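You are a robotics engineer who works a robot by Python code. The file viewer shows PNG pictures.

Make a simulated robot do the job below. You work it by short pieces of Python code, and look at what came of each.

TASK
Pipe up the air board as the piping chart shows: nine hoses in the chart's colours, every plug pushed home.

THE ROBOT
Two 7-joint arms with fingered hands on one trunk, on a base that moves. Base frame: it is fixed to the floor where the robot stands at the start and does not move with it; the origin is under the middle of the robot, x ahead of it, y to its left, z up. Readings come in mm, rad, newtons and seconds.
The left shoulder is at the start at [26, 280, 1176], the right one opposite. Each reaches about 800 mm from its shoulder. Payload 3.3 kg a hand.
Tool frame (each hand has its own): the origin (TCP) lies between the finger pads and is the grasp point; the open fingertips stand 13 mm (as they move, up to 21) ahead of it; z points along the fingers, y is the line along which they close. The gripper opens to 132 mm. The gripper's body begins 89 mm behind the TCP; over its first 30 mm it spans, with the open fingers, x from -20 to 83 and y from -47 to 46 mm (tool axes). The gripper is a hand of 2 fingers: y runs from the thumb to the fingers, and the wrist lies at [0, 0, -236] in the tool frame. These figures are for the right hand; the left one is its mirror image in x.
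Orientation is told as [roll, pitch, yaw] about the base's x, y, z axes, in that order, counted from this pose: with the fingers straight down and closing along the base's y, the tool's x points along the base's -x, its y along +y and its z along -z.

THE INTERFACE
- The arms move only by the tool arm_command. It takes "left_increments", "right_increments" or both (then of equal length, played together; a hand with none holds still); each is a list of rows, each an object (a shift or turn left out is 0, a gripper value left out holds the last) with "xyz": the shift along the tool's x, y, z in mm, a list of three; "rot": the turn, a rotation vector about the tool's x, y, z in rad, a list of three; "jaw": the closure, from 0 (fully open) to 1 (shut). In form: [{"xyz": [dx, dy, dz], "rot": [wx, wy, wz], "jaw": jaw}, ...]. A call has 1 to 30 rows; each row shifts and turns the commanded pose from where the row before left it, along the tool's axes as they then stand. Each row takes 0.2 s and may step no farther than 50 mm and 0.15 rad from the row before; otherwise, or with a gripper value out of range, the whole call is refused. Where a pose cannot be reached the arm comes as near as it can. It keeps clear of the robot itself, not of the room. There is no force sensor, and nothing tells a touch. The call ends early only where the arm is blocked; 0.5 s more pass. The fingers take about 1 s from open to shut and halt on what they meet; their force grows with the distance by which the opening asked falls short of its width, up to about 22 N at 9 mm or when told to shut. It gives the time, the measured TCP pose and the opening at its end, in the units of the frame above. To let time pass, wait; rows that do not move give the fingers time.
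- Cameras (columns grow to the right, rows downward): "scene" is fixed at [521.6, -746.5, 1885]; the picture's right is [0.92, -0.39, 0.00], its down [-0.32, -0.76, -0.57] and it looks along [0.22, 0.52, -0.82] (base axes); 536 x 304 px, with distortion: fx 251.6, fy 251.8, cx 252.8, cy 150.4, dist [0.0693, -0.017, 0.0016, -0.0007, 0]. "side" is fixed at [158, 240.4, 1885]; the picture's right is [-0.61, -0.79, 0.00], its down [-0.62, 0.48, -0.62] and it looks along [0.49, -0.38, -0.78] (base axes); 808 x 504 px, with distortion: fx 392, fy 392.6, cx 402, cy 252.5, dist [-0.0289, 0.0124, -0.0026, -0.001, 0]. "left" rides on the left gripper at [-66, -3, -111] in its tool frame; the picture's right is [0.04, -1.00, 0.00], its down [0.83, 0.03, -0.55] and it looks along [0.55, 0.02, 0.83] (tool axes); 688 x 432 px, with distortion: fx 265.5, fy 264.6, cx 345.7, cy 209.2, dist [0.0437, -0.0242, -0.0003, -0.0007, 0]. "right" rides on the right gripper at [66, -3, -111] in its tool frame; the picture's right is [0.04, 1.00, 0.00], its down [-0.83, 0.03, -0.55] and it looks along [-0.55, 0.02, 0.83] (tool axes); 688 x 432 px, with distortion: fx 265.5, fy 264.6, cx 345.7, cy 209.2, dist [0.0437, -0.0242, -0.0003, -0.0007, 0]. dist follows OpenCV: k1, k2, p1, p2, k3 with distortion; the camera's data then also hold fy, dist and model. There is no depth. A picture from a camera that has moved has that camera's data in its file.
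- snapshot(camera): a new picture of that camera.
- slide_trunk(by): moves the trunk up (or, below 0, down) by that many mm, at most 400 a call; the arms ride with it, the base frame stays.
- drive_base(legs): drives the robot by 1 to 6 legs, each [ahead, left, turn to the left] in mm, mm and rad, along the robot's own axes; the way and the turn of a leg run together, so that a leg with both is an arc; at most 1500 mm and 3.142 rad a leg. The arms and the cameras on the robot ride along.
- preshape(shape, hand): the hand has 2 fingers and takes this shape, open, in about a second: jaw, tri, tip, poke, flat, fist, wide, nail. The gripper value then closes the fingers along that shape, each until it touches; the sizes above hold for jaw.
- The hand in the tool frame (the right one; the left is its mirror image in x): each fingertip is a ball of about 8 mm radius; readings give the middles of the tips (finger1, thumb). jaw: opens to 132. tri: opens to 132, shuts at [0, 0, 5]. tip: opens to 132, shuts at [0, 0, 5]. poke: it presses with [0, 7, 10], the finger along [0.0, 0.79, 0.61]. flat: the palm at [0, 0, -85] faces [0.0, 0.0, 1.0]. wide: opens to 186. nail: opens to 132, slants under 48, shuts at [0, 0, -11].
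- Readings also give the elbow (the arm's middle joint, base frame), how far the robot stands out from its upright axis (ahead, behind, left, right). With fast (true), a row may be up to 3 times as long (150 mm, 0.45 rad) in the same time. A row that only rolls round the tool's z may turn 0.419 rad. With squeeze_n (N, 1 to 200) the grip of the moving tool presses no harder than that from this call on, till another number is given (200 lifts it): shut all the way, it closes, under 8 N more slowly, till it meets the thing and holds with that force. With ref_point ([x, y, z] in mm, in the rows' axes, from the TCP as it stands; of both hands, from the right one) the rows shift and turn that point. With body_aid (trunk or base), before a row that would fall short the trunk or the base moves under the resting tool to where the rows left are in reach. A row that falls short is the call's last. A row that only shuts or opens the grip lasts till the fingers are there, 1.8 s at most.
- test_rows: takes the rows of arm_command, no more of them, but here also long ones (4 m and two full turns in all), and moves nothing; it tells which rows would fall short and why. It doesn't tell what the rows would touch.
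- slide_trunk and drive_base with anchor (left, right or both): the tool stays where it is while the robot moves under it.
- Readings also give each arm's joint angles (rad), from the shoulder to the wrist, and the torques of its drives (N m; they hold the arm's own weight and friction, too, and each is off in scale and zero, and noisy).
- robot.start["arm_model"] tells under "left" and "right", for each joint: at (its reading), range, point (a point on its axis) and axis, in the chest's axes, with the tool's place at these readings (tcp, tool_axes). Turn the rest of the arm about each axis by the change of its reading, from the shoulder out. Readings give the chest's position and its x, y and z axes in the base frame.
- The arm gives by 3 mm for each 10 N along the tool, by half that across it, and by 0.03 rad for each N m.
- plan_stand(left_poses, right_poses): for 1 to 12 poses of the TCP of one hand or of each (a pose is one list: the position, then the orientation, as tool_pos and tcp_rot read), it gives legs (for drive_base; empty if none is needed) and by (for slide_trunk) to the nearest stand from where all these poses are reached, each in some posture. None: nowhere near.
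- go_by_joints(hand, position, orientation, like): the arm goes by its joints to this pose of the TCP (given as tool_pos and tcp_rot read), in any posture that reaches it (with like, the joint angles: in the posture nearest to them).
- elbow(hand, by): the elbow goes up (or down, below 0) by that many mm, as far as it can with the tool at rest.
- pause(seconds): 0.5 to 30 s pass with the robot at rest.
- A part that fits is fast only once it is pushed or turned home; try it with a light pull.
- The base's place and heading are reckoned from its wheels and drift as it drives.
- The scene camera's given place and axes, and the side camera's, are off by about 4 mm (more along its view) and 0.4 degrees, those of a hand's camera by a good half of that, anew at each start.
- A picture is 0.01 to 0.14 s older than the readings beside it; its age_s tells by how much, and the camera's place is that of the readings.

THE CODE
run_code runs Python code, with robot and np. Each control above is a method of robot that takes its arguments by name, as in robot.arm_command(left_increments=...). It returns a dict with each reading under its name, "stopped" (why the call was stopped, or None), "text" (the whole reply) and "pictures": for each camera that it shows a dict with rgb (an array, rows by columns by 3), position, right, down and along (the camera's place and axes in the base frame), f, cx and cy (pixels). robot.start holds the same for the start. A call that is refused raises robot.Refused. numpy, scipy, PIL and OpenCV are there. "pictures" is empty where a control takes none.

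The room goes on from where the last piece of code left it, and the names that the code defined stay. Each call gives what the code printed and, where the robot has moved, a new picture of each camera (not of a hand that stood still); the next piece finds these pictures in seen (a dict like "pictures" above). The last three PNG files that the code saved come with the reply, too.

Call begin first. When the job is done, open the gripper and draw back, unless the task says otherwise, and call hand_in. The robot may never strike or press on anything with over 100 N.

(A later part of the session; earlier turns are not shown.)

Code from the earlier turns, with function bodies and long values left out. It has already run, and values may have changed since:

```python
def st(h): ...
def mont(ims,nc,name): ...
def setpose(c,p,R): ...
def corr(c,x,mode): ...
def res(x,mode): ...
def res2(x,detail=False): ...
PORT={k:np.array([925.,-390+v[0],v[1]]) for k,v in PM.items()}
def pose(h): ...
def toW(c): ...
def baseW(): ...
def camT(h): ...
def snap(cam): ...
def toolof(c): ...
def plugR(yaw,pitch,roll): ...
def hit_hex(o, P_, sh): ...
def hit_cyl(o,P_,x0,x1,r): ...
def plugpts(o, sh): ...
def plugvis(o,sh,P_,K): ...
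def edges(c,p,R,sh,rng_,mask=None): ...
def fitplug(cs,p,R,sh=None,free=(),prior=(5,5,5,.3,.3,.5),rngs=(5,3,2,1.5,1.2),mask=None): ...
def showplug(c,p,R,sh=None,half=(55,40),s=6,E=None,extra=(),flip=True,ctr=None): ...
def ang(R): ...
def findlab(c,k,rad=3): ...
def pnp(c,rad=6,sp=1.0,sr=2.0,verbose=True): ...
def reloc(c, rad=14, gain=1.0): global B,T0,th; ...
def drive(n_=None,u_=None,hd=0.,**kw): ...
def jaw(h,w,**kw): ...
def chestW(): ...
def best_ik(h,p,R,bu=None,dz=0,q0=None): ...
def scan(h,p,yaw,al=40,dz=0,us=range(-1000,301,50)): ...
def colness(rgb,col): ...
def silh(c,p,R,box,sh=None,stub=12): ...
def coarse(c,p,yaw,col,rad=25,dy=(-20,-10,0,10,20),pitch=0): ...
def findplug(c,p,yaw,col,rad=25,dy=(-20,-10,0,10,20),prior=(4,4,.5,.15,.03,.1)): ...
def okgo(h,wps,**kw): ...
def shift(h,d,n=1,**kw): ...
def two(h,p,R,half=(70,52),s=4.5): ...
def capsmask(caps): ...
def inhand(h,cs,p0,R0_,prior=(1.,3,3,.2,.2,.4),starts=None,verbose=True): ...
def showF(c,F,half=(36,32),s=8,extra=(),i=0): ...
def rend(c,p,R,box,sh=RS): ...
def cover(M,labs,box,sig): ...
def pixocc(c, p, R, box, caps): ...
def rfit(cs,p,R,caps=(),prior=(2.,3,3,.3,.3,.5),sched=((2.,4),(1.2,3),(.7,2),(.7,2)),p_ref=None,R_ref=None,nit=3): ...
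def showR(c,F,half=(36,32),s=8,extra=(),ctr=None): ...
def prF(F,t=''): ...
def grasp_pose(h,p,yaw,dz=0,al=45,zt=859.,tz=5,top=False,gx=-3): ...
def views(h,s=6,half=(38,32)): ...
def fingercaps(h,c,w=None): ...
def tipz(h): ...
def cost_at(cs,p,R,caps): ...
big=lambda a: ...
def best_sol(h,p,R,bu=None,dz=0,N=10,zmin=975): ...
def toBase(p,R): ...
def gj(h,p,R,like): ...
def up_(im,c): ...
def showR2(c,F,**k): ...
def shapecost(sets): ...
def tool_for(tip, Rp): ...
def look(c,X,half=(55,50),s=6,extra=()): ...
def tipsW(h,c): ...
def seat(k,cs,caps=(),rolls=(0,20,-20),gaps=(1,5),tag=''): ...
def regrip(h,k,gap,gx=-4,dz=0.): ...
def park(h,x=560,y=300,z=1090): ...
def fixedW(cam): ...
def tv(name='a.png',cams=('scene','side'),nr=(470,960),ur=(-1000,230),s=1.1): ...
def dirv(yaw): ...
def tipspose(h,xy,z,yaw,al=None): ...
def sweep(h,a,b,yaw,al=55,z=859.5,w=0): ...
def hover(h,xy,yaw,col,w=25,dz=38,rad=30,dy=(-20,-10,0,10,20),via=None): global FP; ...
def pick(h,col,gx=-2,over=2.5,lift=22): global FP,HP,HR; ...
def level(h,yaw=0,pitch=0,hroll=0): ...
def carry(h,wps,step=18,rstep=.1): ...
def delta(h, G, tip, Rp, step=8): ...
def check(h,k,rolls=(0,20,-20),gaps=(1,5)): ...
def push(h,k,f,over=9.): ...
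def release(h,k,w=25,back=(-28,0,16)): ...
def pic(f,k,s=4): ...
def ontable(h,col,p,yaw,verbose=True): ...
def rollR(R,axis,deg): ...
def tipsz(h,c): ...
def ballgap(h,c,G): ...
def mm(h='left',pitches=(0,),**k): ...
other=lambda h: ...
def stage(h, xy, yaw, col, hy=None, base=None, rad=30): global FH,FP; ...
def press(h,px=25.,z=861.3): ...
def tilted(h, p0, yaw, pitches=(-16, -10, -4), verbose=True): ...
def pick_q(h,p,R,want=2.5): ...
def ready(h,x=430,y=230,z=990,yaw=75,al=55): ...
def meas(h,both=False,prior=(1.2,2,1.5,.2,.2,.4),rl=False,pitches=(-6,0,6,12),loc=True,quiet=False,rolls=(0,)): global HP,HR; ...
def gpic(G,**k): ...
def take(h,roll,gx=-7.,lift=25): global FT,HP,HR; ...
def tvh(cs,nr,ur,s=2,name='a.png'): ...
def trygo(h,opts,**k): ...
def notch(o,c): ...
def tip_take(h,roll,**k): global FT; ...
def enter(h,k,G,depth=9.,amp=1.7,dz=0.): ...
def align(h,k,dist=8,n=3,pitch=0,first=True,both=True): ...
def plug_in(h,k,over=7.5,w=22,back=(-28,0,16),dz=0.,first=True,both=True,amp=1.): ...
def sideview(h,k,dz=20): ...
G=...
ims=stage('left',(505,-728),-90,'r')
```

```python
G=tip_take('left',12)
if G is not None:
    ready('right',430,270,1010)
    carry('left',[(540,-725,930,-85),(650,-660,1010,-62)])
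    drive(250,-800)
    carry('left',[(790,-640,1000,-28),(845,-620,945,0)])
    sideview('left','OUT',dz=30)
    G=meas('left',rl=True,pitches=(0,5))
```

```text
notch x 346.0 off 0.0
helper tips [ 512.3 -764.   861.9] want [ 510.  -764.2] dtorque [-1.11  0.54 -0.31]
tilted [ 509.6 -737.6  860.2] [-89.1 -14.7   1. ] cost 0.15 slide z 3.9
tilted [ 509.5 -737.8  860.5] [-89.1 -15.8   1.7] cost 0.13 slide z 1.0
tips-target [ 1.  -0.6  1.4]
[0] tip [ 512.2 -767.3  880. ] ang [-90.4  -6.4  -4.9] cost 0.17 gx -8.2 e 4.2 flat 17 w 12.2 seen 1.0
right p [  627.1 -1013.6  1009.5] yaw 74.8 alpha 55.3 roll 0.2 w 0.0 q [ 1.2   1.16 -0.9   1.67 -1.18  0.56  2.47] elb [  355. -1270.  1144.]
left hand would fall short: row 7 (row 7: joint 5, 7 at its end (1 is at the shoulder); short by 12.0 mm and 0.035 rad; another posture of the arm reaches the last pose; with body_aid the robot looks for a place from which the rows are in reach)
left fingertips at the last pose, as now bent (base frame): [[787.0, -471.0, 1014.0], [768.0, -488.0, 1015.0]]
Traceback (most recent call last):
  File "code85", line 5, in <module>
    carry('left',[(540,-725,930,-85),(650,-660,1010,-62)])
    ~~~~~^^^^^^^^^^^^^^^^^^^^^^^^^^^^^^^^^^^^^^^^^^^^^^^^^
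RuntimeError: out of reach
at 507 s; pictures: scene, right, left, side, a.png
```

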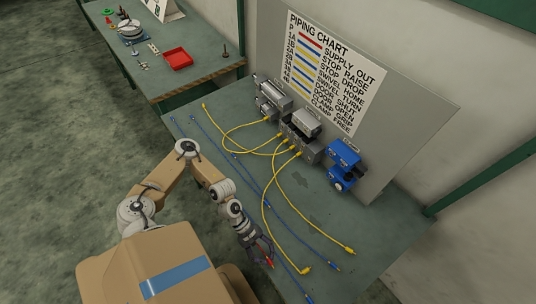

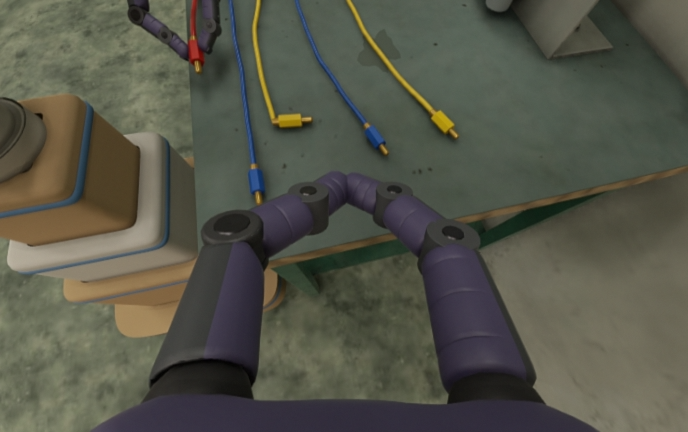

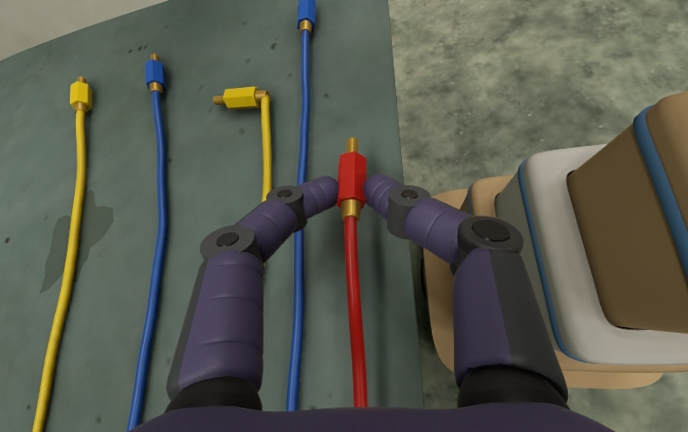

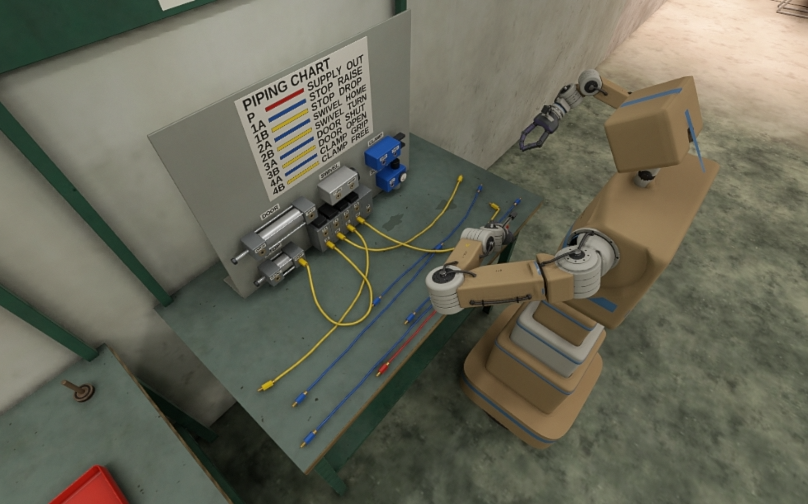

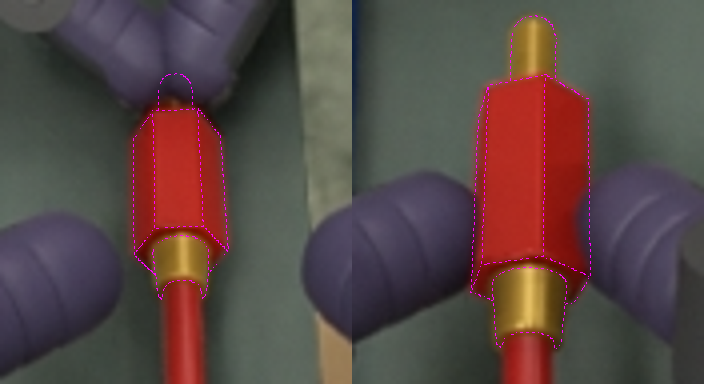

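```python
carry('left',[(545,-725,930,-87,4),(680,-670,1000,-72,6)])
G=meas('left',loc=False,pitches=(0,5))
drive(250,-800)
carry('left',[(800,-640,990,-32,3),(845,-620,945,0)])
sideview('left','OUT',dz=30)
G=meas('left',rl=True,pitches=(0,5))
```

```text
left p [ 675.6 -657.8 1003.9] yaw -69.3 alpha 63.7 roll -0.1 w 12.1 q [ 1.4   0.89 -1.45  1.86 -0.49  0.14  2.92] elb [ 438. -245. 1147.]
[0] tip [ 688.3 -695.9 1002.7] ang [-71.7   7.8 -18.5] cost 0.24 gx -7.4 e 3.0 flat 19 w 12.1 seen 1.0
base [ 248.09 -796.55    0.  ]
left p [ 835.1 -618.5  951. ] yaw 2.7 alpha 55.5 roll 0.3 w 12.2 q [ 0.75  0.34 -0.68  1.8  -0.44 -1.41  2.77] elb [ 483. -427.  988.]
right p [ 797.9 -814.6  951. ] yaw 62.0 alpha 74.9 roll -0.1 w 49.4 q [ 0.91  0.48 -0.96  1.46 -0.53  0.03  2.48] elb [  498. -1182.  1023.]
pnp left 10 d [-0.6  9.4 -1.5 -1.  -0.1 -0.2] rms 0.05
[10] tip [ 875.8 -608.6  948.4] ang [  0.7   4.8 -22.7] cost 0.20 gx -7.6 e 2.6 flat 23 w 12.1 seen 1.0
at 518 s; pictures: scene, right, left, side
```

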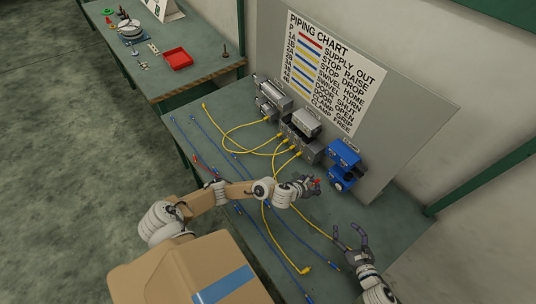

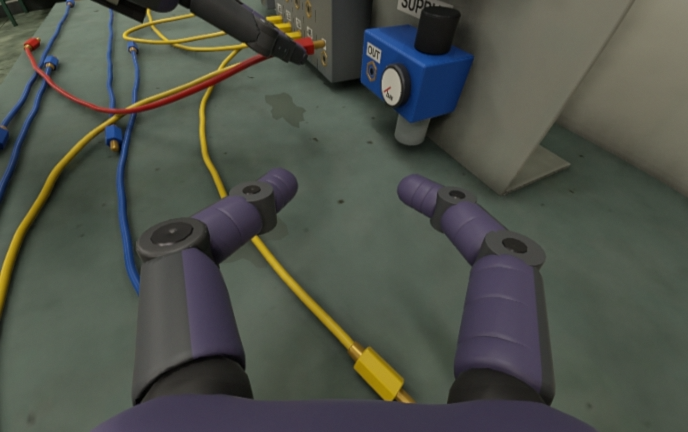

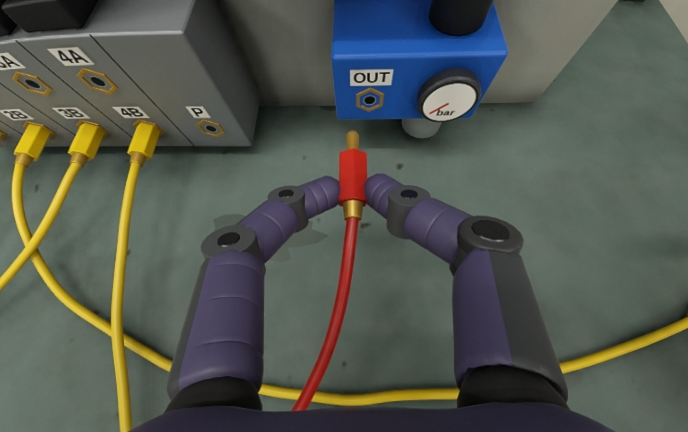

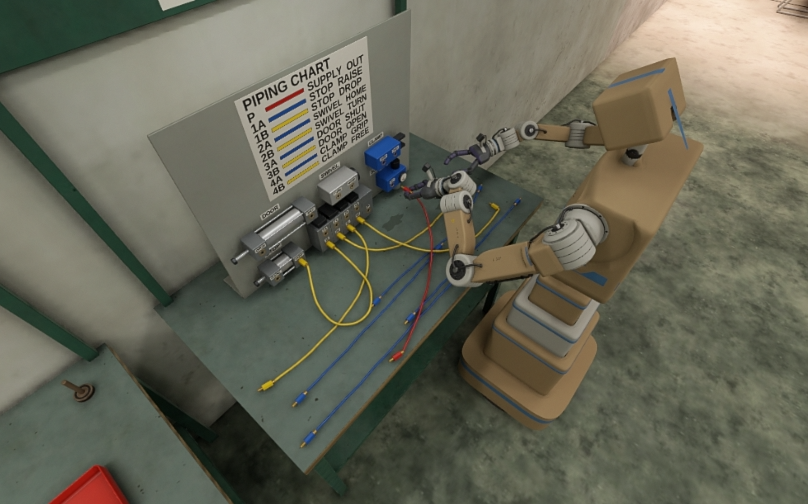

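```python
import inspect
plug_in('left','OUT')
```

```text
pnp left 10 d [-0.   0.1 -1.5 -1.1 -0.  -0.1] rms 0.05
[10] tip [ 875.8 -608.6  948.4] ang [  0.6   4.7 -22.5] cost 0.20 gx -7.6 e 2.5 flat 23 w 12.1 seen 1.0
[5] tip [ 914.9 -621.7  922.8] ang [ -2.2  -1.2 -27.1] cost 0.21 gx -6.3 e -0.2 flat 27 w 11.4 seen 1.0
[5] tip [ 917.4 -619.4  919.8] ang [  0.1  -0.  -26.7] cost 0.22 gx -6.4 e -0.1 flat 27 w 11.4 seen 1.0
[4] OUT gap 7.0 off [ 0.2 -0. ] ang [ -0.2   0.7 -26.9] cost 0.30
    tips-port [-26.    0.1  -0.7] w 11.8
[4] OUT gap -0.6 off [-0.1  0.1] ang [-0.9  2.7 24.7] cost 0.33
    tips-port [-17.7  -0.3  -0.7] w 11.9
[6] OUT gap -0.7 off [0.3 0. ] ang [  0.6   2.  -20.8] cost 0.27
    tips-port [-44.9   0.5  15.8] w 22.6
left p [ 876.1 -619.9  938.3] yaw 4.3 alpha 52.6 roll 0.3 w 22.6 q [ 0.84  0.24 -0.7   1.55 -0.28 -1.34  2.61] elb [ 504. -459. 1000.]
at 529 s; pictures: scene, left, side, a.png
```

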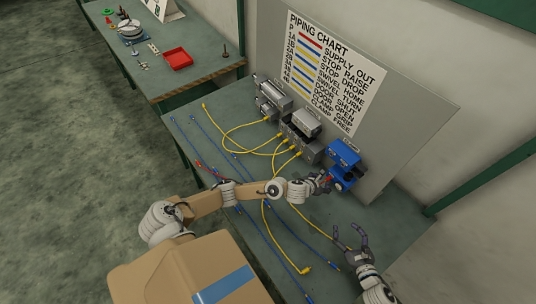

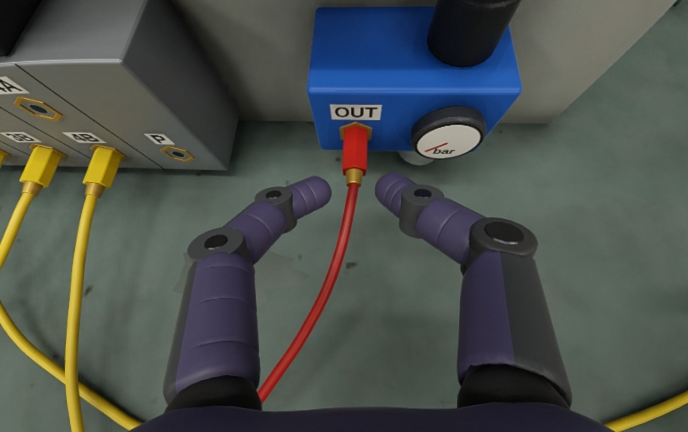

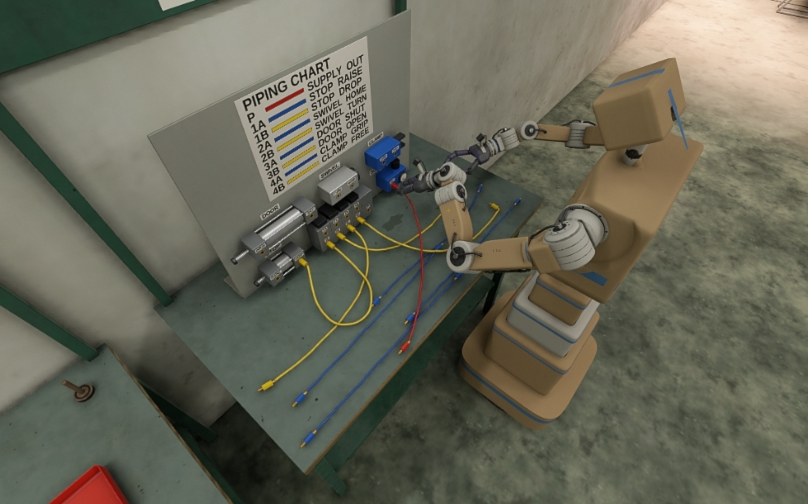

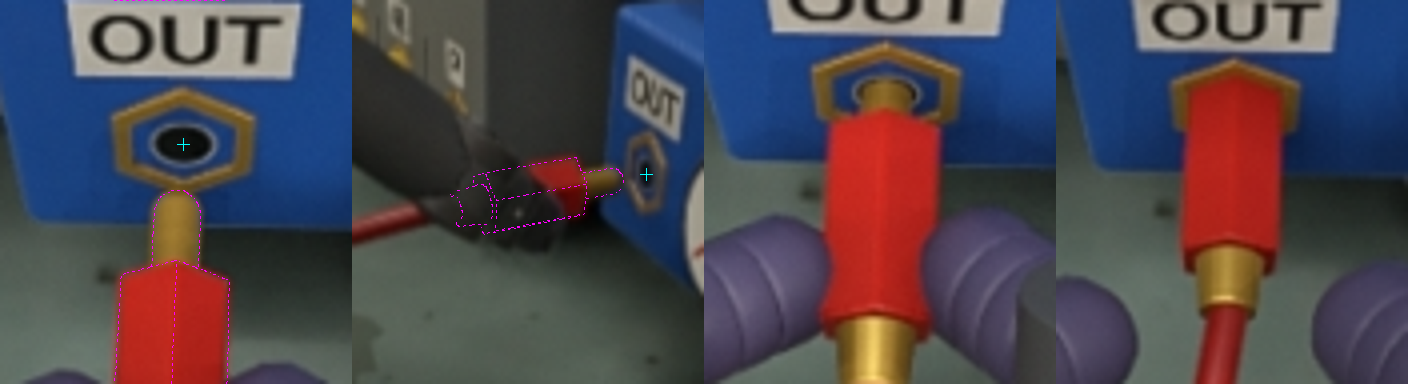

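```python
shift('left',[-40,0,70],2)
c=snap('right'); c=pnp(c)
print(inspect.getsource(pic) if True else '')
import types
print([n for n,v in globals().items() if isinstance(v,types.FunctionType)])
```

```text
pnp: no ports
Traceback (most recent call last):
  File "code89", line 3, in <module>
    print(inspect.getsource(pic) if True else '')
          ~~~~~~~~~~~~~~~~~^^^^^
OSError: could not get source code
at 530 s; pictures: scene, left, side
```

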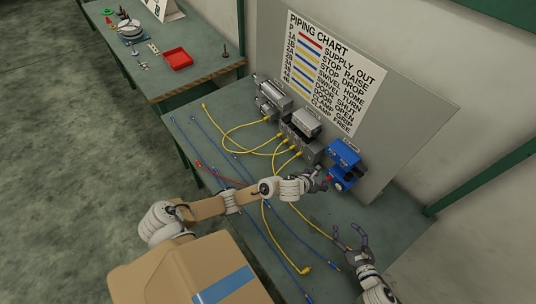

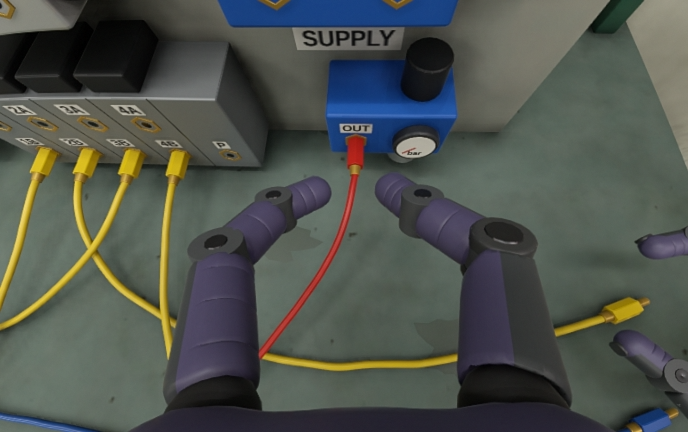

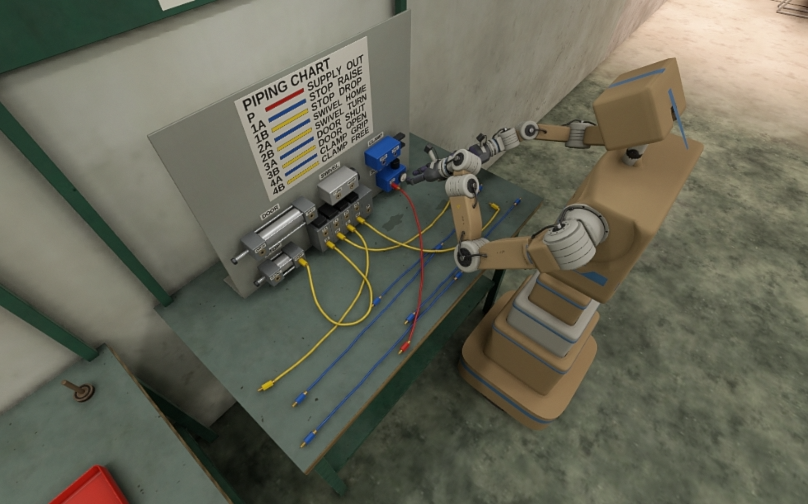

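```python
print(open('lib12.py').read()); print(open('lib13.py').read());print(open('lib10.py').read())
c=snap('right')
im1=look(c,PORT['OUT']-[15,0,0],half=(50,40),s=8)
mont([im1],1,'b.png')
tv()
```

```text
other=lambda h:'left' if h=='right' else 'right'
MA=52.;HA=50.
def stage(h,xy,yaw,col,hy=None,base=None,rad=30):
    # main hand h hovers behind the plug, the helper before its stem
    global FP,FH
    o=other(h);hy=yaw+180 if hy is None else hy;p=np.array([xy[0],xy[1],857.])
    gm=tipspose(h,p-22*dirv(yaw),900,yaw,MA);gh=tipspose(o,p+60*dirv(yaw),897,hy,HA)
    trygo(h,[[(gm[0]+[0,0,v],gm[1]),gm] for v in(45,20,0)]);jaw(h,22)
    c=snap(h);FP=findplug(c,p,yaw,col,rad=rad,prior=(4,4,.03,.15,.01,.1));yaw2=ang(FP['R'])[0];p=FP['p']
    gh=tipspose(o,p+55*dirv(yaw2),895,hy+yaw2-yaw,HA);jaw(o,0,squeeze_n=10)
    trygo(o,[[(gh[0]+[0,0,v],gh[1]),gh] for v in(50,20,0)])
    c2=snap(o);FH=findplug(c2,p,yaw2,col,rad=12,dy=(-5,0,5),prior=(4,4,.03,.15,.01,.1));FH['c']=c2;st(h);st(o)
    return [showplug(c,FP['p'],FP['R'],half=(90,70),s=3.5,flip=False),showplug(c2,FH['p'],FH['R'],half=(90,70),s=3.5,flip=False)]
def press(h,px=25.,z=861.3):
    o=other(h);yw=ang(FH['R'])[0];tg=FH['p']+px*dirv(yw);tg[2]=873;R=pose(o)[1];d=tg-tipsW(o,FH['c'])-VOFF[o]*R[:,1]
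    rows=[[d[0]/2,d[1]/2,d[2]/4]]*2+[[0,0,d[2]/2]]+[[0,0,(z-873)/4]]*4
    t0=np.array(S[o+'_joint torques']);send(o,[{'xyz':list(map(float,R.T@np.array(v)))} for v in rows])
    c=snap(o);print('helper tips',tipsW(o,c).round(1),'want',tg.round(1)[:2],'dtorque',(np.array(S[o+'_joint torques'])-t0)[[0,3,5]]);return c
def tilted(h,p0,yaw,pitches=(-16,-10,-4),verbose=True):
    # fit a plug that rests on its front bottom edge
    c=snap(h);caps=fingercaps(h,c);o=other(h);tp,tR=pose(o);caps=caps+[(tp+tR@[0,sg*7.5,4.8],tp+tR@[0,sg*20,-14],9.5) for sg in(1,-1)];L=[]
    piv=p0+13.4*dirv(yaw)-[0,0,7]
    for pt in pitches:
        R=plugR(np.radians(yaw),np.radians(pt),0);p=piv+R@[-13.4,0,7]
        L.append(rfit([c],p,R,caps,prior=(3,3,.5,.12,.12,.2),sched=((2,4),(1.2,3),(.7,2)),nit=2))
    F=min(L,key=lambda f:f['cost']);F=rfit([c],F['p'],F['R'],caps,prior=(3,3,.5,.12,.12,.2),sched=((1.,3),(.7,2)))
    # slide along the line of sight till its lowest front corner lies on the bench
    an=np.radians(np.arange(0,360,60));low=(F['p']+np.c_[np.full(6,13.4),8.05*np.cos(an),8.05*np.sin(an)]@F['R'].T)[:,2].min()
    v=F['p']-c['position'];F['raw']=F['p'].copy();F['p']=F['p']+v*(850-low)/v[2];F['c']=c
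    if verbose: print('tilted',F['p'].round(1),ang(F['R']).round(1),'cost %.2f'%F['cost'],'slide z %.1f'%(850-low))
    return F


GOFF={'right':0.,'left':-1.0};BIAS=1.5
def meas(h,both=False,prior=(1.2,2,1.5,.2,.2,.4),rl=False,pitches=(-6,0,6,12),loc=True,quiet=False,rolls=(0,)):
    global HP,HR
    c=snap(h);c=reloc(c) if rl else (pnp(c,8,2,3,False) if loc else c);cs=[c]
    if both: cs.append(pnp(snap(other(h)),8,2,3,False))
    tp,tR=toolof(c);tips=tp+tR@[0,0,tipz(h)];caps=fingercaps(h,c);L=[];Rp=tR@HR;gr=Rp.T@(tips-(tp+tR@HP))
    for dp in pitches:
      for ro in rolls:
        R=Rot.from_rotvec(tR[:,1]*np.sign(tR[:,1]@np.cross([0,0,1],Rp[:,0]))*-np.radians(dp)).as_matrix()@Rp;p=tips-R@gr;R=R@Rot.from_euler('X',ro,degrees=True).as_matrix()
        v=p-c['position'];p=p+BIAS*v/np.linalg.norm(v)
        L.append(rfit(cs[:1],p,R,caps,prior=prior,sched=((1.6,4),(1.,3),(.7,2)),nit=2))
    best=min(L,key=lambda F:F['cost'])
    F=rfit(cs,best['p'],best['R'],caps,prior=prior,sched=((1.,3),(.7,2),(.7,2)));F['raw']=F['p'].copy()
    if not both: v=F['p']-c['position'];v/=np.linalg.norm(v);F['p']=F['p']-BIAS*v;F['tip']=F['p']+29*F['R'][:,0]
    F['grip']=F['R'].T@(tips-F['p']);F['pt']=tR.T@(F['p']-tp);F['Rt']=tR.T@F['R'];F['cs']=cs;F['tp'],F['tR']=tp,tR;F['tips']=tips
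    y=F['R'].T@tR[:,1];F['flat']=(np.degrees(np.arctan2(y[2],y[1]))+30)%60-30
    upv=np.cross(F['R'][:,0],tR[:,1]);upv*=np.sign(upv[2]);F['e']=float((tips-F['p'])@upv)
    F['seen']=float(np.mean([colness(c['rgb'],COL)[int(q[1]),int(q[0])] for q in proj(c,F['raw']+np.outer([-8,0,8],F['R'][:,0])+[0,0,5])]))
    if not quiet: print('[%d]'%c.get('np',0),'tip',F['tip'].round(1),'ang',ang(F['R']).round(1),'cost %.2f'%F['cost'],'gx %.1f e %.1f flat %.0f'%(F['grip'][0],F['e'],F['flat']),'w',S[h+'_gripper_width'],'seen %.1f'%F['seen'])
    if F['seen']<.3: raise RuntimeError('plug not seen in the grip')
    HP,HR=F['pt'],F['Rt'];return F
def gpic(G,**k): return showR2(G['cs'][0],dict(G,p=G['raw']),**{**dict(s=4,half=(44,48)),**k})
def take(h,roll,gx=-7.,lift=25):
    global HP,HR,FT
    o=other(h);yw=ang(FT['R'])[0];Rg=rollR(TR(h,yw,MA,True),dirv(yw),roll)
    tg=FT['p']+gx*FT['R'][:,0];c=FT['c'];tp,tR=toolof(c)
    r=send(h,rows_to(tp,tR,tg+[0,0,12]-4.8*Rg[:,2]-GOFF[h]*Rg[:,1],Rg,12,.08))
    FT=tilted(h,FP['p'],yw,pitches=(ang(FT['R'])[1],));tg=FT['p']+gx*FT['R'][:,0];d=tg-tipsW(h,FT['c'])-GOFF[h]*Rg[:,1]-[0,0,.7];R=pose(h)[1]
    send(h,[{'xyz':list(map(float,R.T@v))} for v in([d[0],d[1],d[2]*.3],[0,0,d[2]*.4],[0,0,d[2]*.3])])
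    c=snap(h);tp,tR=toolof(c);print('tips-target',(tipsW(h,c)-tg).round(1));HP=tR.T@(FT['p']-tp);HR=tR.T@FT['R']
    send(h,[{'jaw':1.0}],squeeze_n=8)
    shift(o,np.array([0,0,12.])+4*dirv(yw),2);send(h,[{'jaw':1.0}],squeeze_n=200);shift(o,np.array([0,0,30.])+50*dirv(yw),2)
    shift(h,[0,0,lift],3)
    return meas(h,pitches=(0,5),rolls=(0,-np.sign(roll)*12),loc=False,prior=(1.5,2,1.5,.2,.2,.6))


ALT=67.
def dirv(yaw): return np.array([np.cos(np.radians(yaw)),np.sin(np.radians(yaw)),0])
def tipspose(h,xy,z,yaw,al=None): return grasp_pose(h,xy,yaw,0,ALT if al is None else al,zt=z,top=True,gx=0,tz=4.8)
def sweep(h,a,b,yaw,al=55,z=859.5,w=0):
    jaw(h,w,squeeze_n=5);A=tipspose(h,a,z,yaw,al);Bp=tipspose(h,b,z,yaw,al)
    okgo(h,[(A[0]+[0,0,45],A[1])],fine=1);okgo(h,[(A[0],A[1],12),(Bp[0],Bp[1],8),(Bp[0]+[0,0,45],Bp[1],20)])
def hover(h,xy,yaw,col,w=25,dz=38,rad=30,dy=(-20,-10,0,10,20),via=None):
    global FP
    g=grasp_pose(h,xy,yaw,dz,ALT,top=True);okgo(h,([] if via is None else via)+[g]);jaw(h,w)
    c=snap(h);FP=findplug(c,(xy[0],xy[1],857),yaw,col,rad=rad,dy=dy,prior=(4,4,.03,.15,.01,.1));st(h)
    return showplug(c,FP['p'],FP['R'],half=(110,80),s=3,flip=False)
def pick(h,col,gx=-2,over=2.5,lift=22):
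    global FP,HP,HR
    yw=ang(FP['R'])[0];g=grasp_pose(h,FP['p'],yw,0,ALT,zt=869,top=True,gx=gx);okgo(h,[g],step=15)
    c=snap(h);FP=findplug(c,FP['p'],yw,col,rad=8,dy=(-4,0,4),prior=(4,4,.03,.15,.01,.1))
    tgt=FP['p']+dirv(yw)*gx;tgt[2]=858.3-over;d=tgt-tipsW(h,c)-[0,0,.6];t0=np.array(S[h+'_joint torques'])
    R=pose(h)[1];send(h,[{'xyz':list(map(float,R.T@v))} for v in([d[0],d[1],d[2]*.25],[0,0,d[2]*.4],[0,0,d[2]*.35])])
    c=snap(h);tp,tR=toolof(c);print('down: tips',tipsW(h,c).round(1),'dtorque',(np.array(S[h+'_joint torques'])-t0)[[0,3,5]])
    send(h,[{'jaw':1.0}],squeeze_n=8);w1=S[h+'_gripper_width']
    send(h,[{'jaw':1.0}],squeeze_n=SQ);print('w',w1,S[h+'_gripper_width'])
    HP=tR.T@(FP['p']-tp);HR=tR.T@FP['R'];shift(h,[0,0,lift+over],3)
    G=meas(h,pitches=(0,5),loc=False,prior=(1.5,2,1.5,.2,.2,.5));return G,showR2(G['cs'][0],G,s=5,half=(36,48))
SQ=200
at 530 s; pictures: b.png, a.png
```

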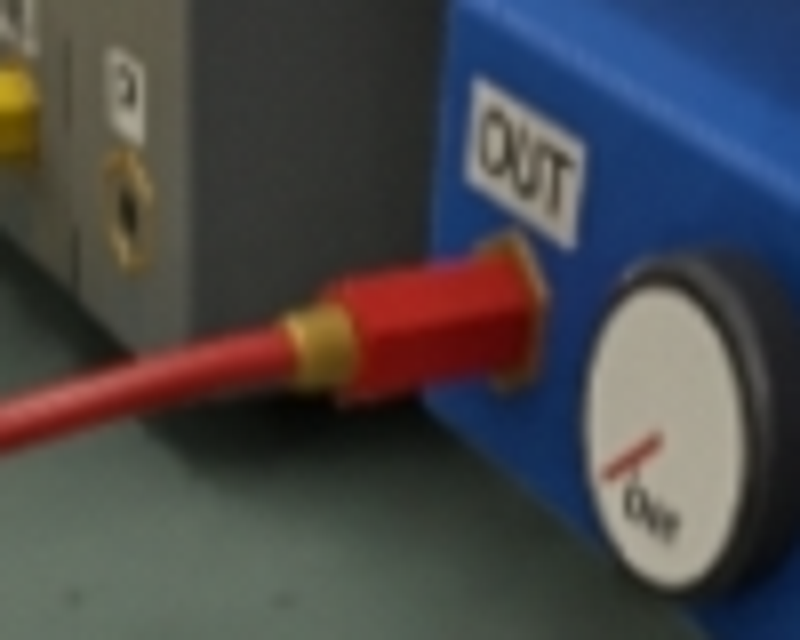

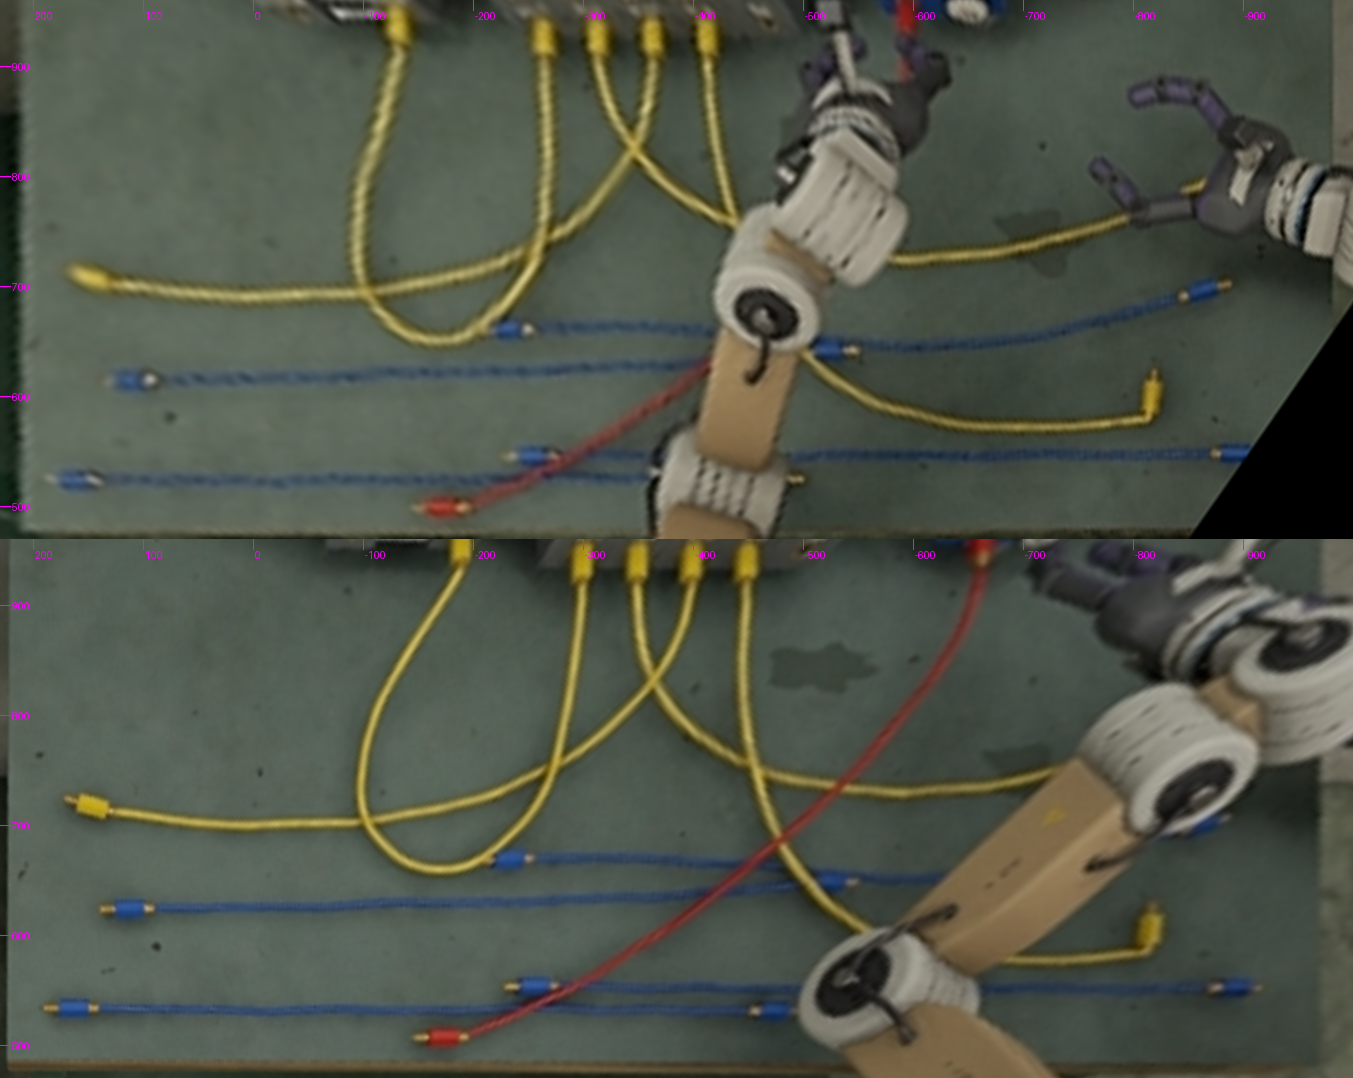

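```python
ready('right',430,280,1010); ready('left',430,280,1010)
drive(170,-170); COL='r'
ims=stage('right',(505,-172),90,'r'); mont(ims,2,'a.png')
```

```text
right p [  676.5 -1064.2  1009.1] yaw 74.7 alpha 55.2 roll 0.1 w 49.9 q [ 1.16  1.18 -0.85  1.7  -1.18  0.55  2.48] elb [  405. -1330.  1146.]
left p [ 677.6 -506.2 1010.3] yaw -75.0 alpha 54.9 roll -0.1 w 22.6 q [ 1.32  1.23 -1.11  1.68 -1.07  0.63  2.48] elb [ 400. -242. 1165.]
base [ 170.02 -167.65    0.  ]
plug sc 0.97 [ 504.9 -182.1  857. ] [91.5 -1.5 -2.9] med 0.17 inl 74/92
plug sc 0.98 [ 504.8 -181.5  857. ] [91.9 -1.1 -0.1] med 0.28 inl 58/90
right p [ 503.8 -198.2  905.1] yaw 90.0 alpha 51.9 roll 0.1 w 22.5 q [ 0.99  0.68 -1.07  2.03 -1.   -0.02  2.67] elb [ 408. -607. 1054.]
left p [ 504.7 -126.4  897.4] yaw -88.2 alpha 50.0 roll -0.1 w 0.0 q [ 1.09  0.72 -1.24  2.05 -0.9  -0.04  2.72] elb [ 409.  284. 1074.]
at 548 s; pictures: scene, right, left, side, a.png
```

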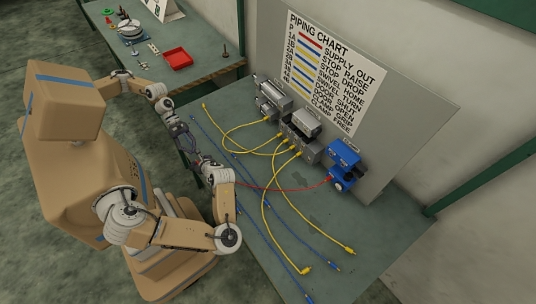

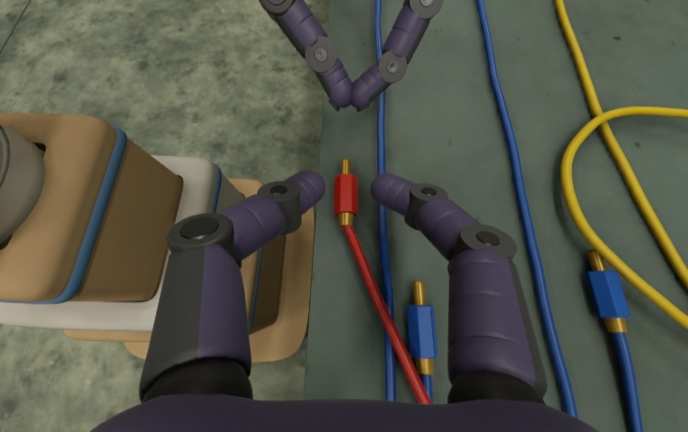

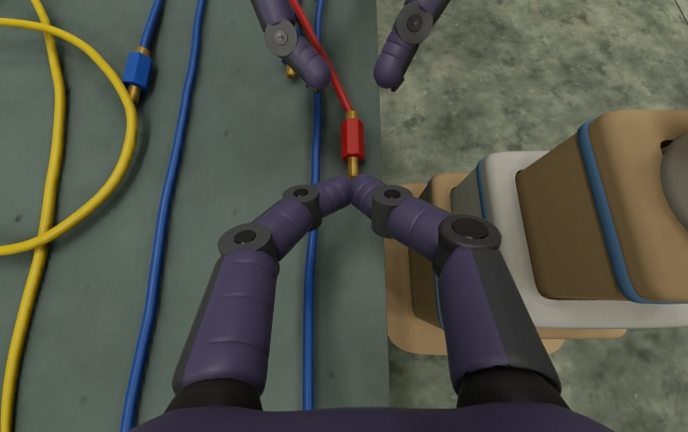

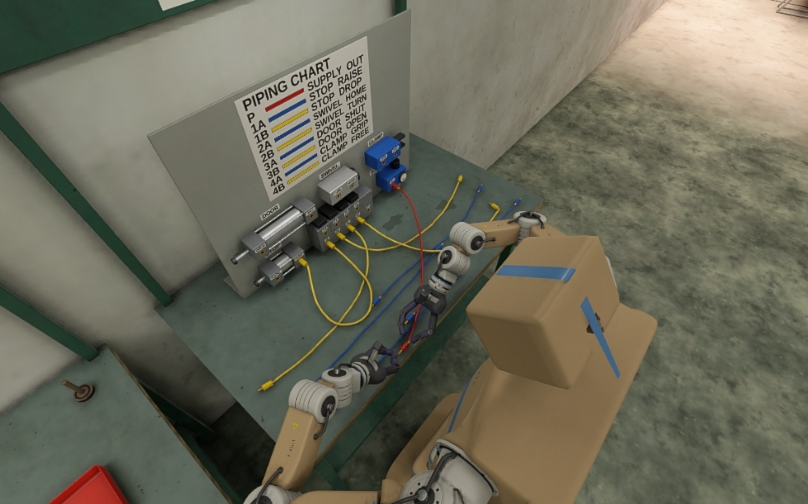

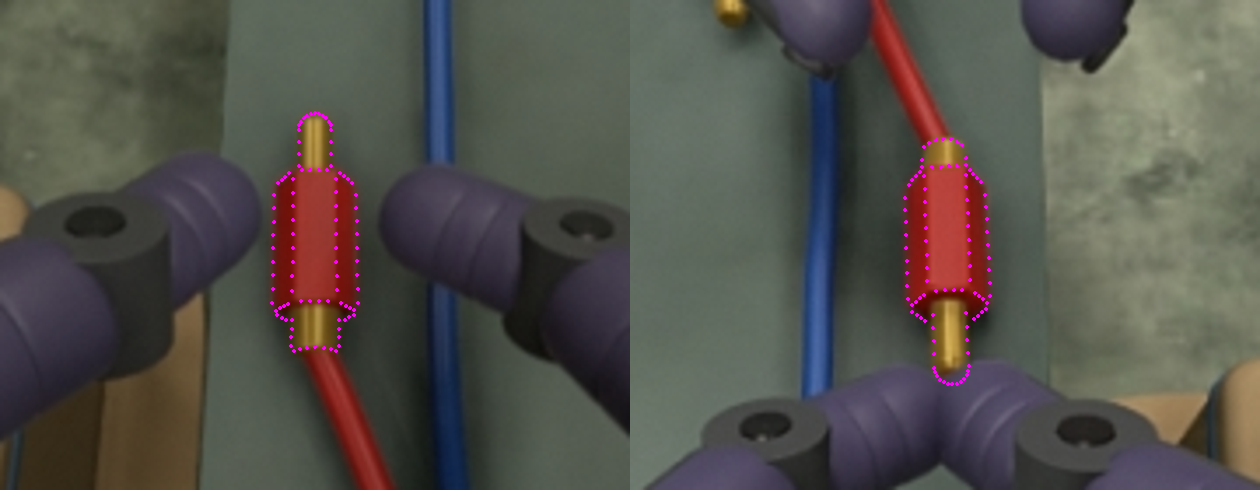

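```python
G=tip_take('right',-12)
```

```text
notch x 350.5 off 0.3
helper tips [ 502.3 -152.   861.5] want [ 503.9 -156.5] dtorque [-0.69  1.   -0.12]
tilted [ 503.9 -182.   860.4] [ 95.4 -15.8  -0.9] cost 0.11 slide z 0.8
tilted [ 505.  -181.8  860.6] [ 95.1 -16.9  -0.8] cost 0.12 slide z 0.3
tips-target [-0.7  1.1  0.6]
[0] tip [ 502.1 -155.9  876.1] ang [ 95.9 -15.3   6.4] cost 0.15 gx -6.8 e 1.6 flat -18 w 12.1 seen 1.0
at 557 s; pictures: scene, right, left, side, a.png
```

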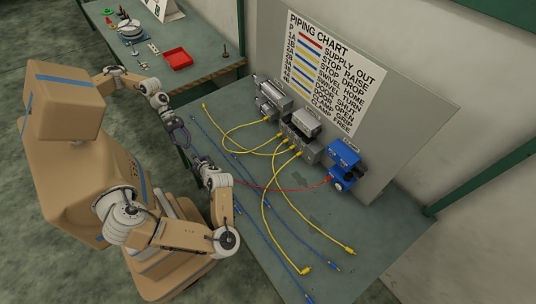

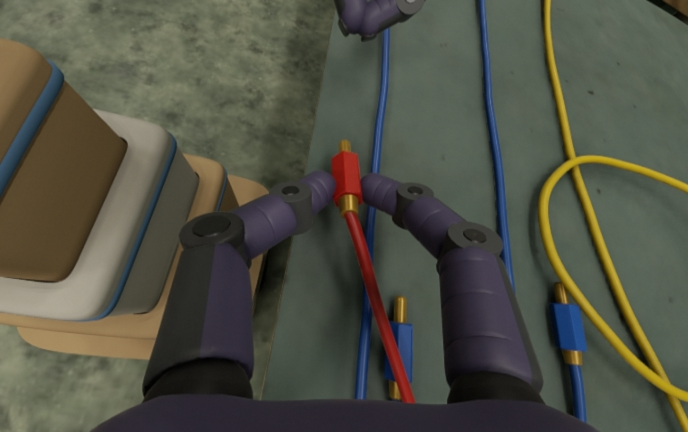

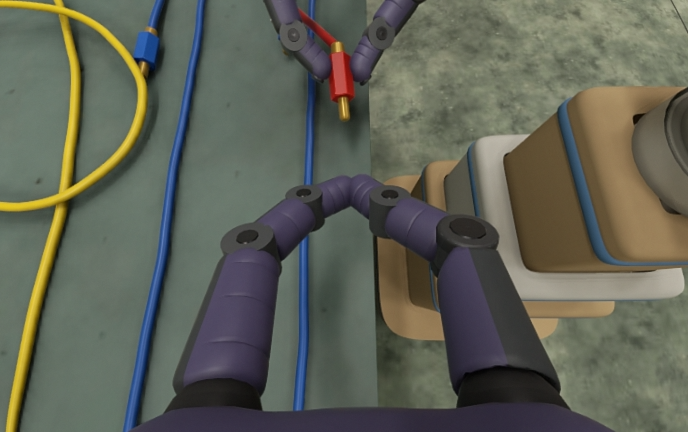

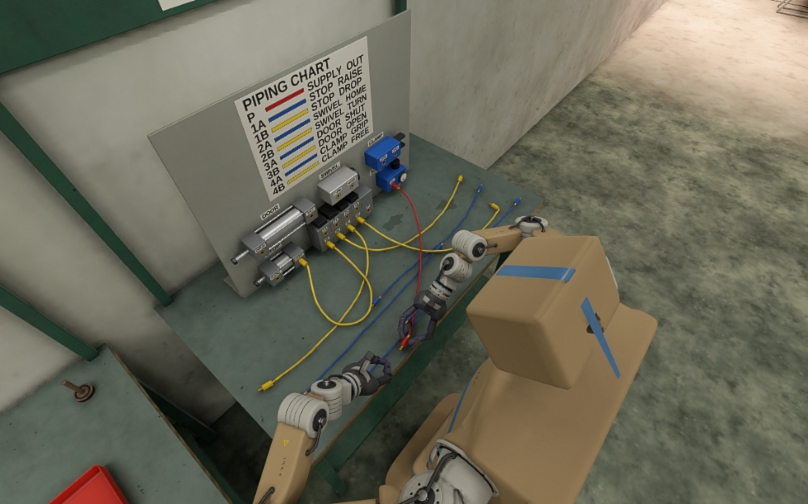

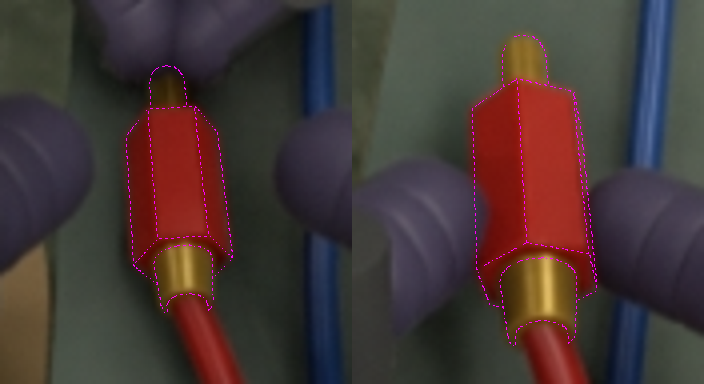

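```python
ready('left',430,270,1010)
carry('right',[(520,-200,930,88),(600,-240,970,80),(670,-290,1000,70)])
drive(250,-290)
G=meas('right',pitches=(0,5),loc=False)
carry('right',[(800,-460,990,30),(845,-490,920,0)])
sideview('right','P',dz=50)
G=meas('right',rl=True,pitches=(0,5)); mont([gpic(G)],1,'a.png')
```

```text
left p [ 598.5  102.1 1009. ] yaw -74.8 alpha 54.9 roll 0.2 w 0.0 q [ 1.31  1.21 -1.1   1.72 -1.04  0.58  2.53] elb [ 323.  376. 1159.]
right p [ 664.9 -300.9 1002.3] yaw 66.3 alpha 66.9 roll -0.2 w 12.1 q [ 0.98  0.87 -0.82  1.76 -0.82  0.17  2.69] elb [ 382. -658. 1083.]
base [ 254.14 -284.92    0.  ]
[0] tip [ 764.1 -382.1  995. ] ang [69.4  0.1 17.7] cost 0.19 gx -8.4 e 3.7 flat -18 w 12.4 seen 1.0
right p [ 833.7 -491.   925.7] yaw -3.4 alpha 66.6 roll 0.3 w 11.8 q [ 0.83  0.56 -1.31  1.83  0.67 -1.19  2.31] elb [ 478. -697. 1008.]
left p [ 800.7 -300.   942.7] yaw -61.8 alpha 74.8 roll 0.0 w 49.7 q [ 0.97  0.44 -1.13  1.43 -0.38  0.02  2.53] elb [ 513.   95. 1033.]
pnp right 13 d [ 0.2 -3.   0.7 -0.6  0.4  2.2] rms 0.07
[13] tip [ 873.1 -495.   922.5] ang [-1.5 -1.5 24.7] cost 0.17 gx -7.1 e 1.3 flat -25 w 11.8 seen 1.0
at 572 s; pictures: scene, right, left, side, a.png
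```

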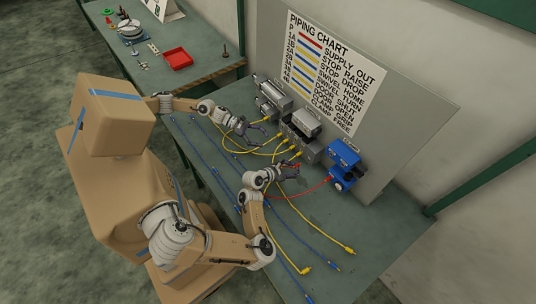

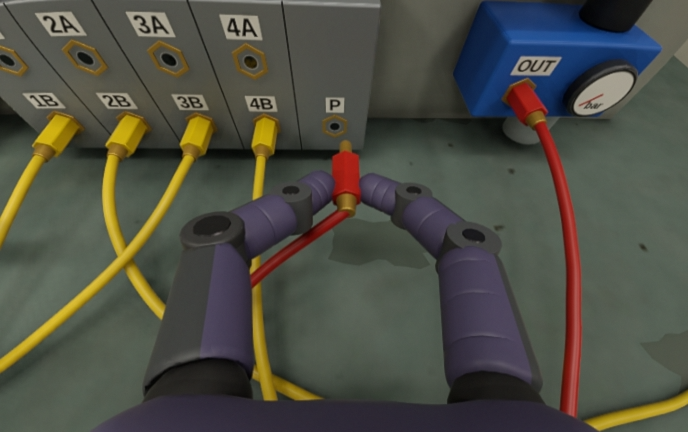

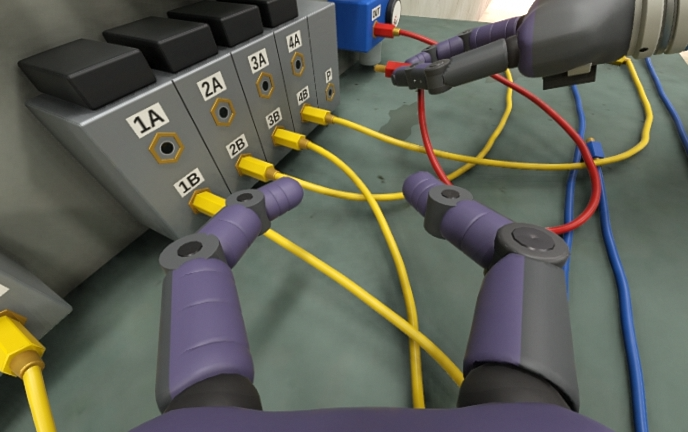

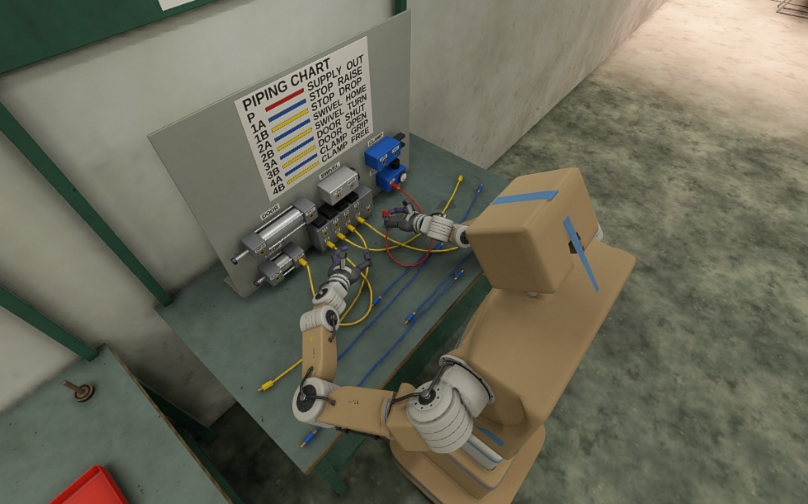

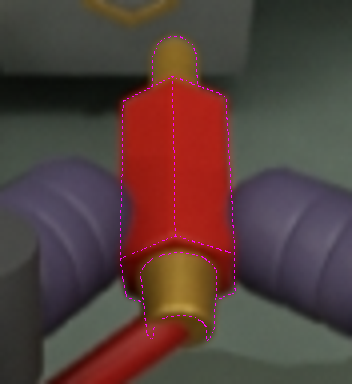

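```python
plug_in('right','P')
```

```text
pnp right 13 d [ 0.   0.   0.7 -0.6  0.4  0. ] rms 0.07
[13] tip [ 873.1 -495.1  922.5] ang [-1.6 -1.7 24.6] cost 0.18 gx -7.0 e 1.2 flat -25 w 11.8 seen 1.0
[8] tip [ 915.5 -489.7  889.2] ang [-0.2 -1.  24.6] cost 0.19 gx -6.1 e 0.2 flat -25 w 11.8 seen 1.0
[7] P gap 9.4 off [ 0.7 -0. ] ang [-1.2  0.  26.2] cost 0.19
    tips-port [-27.9   1.2  -0. ] w 11.7
[5] P gap 0.2 off [0.2 0. ] ang [ 0.1 -0.6 29. ] cost 0.28
    tips-port [-17.    1.2   0. ] w 13.6
[10] P gap -0.2 off [-0.1  0. ] ang [-0.7 -0.2 20.4] cost 0.15
    tips-port [-42.9   0.6  17.6] w 22.5
right p [ 878.4 -490.5  909.2] yaw -1.5 alpha 68.5 roll 0.0 w 22.5 q [ 0.8   0.48 -1.17  1.61  0.45 -0.99  2.42] elb [ 486. -674.  999.]
at 583 s; pictures: scene, right, side, a.png
```

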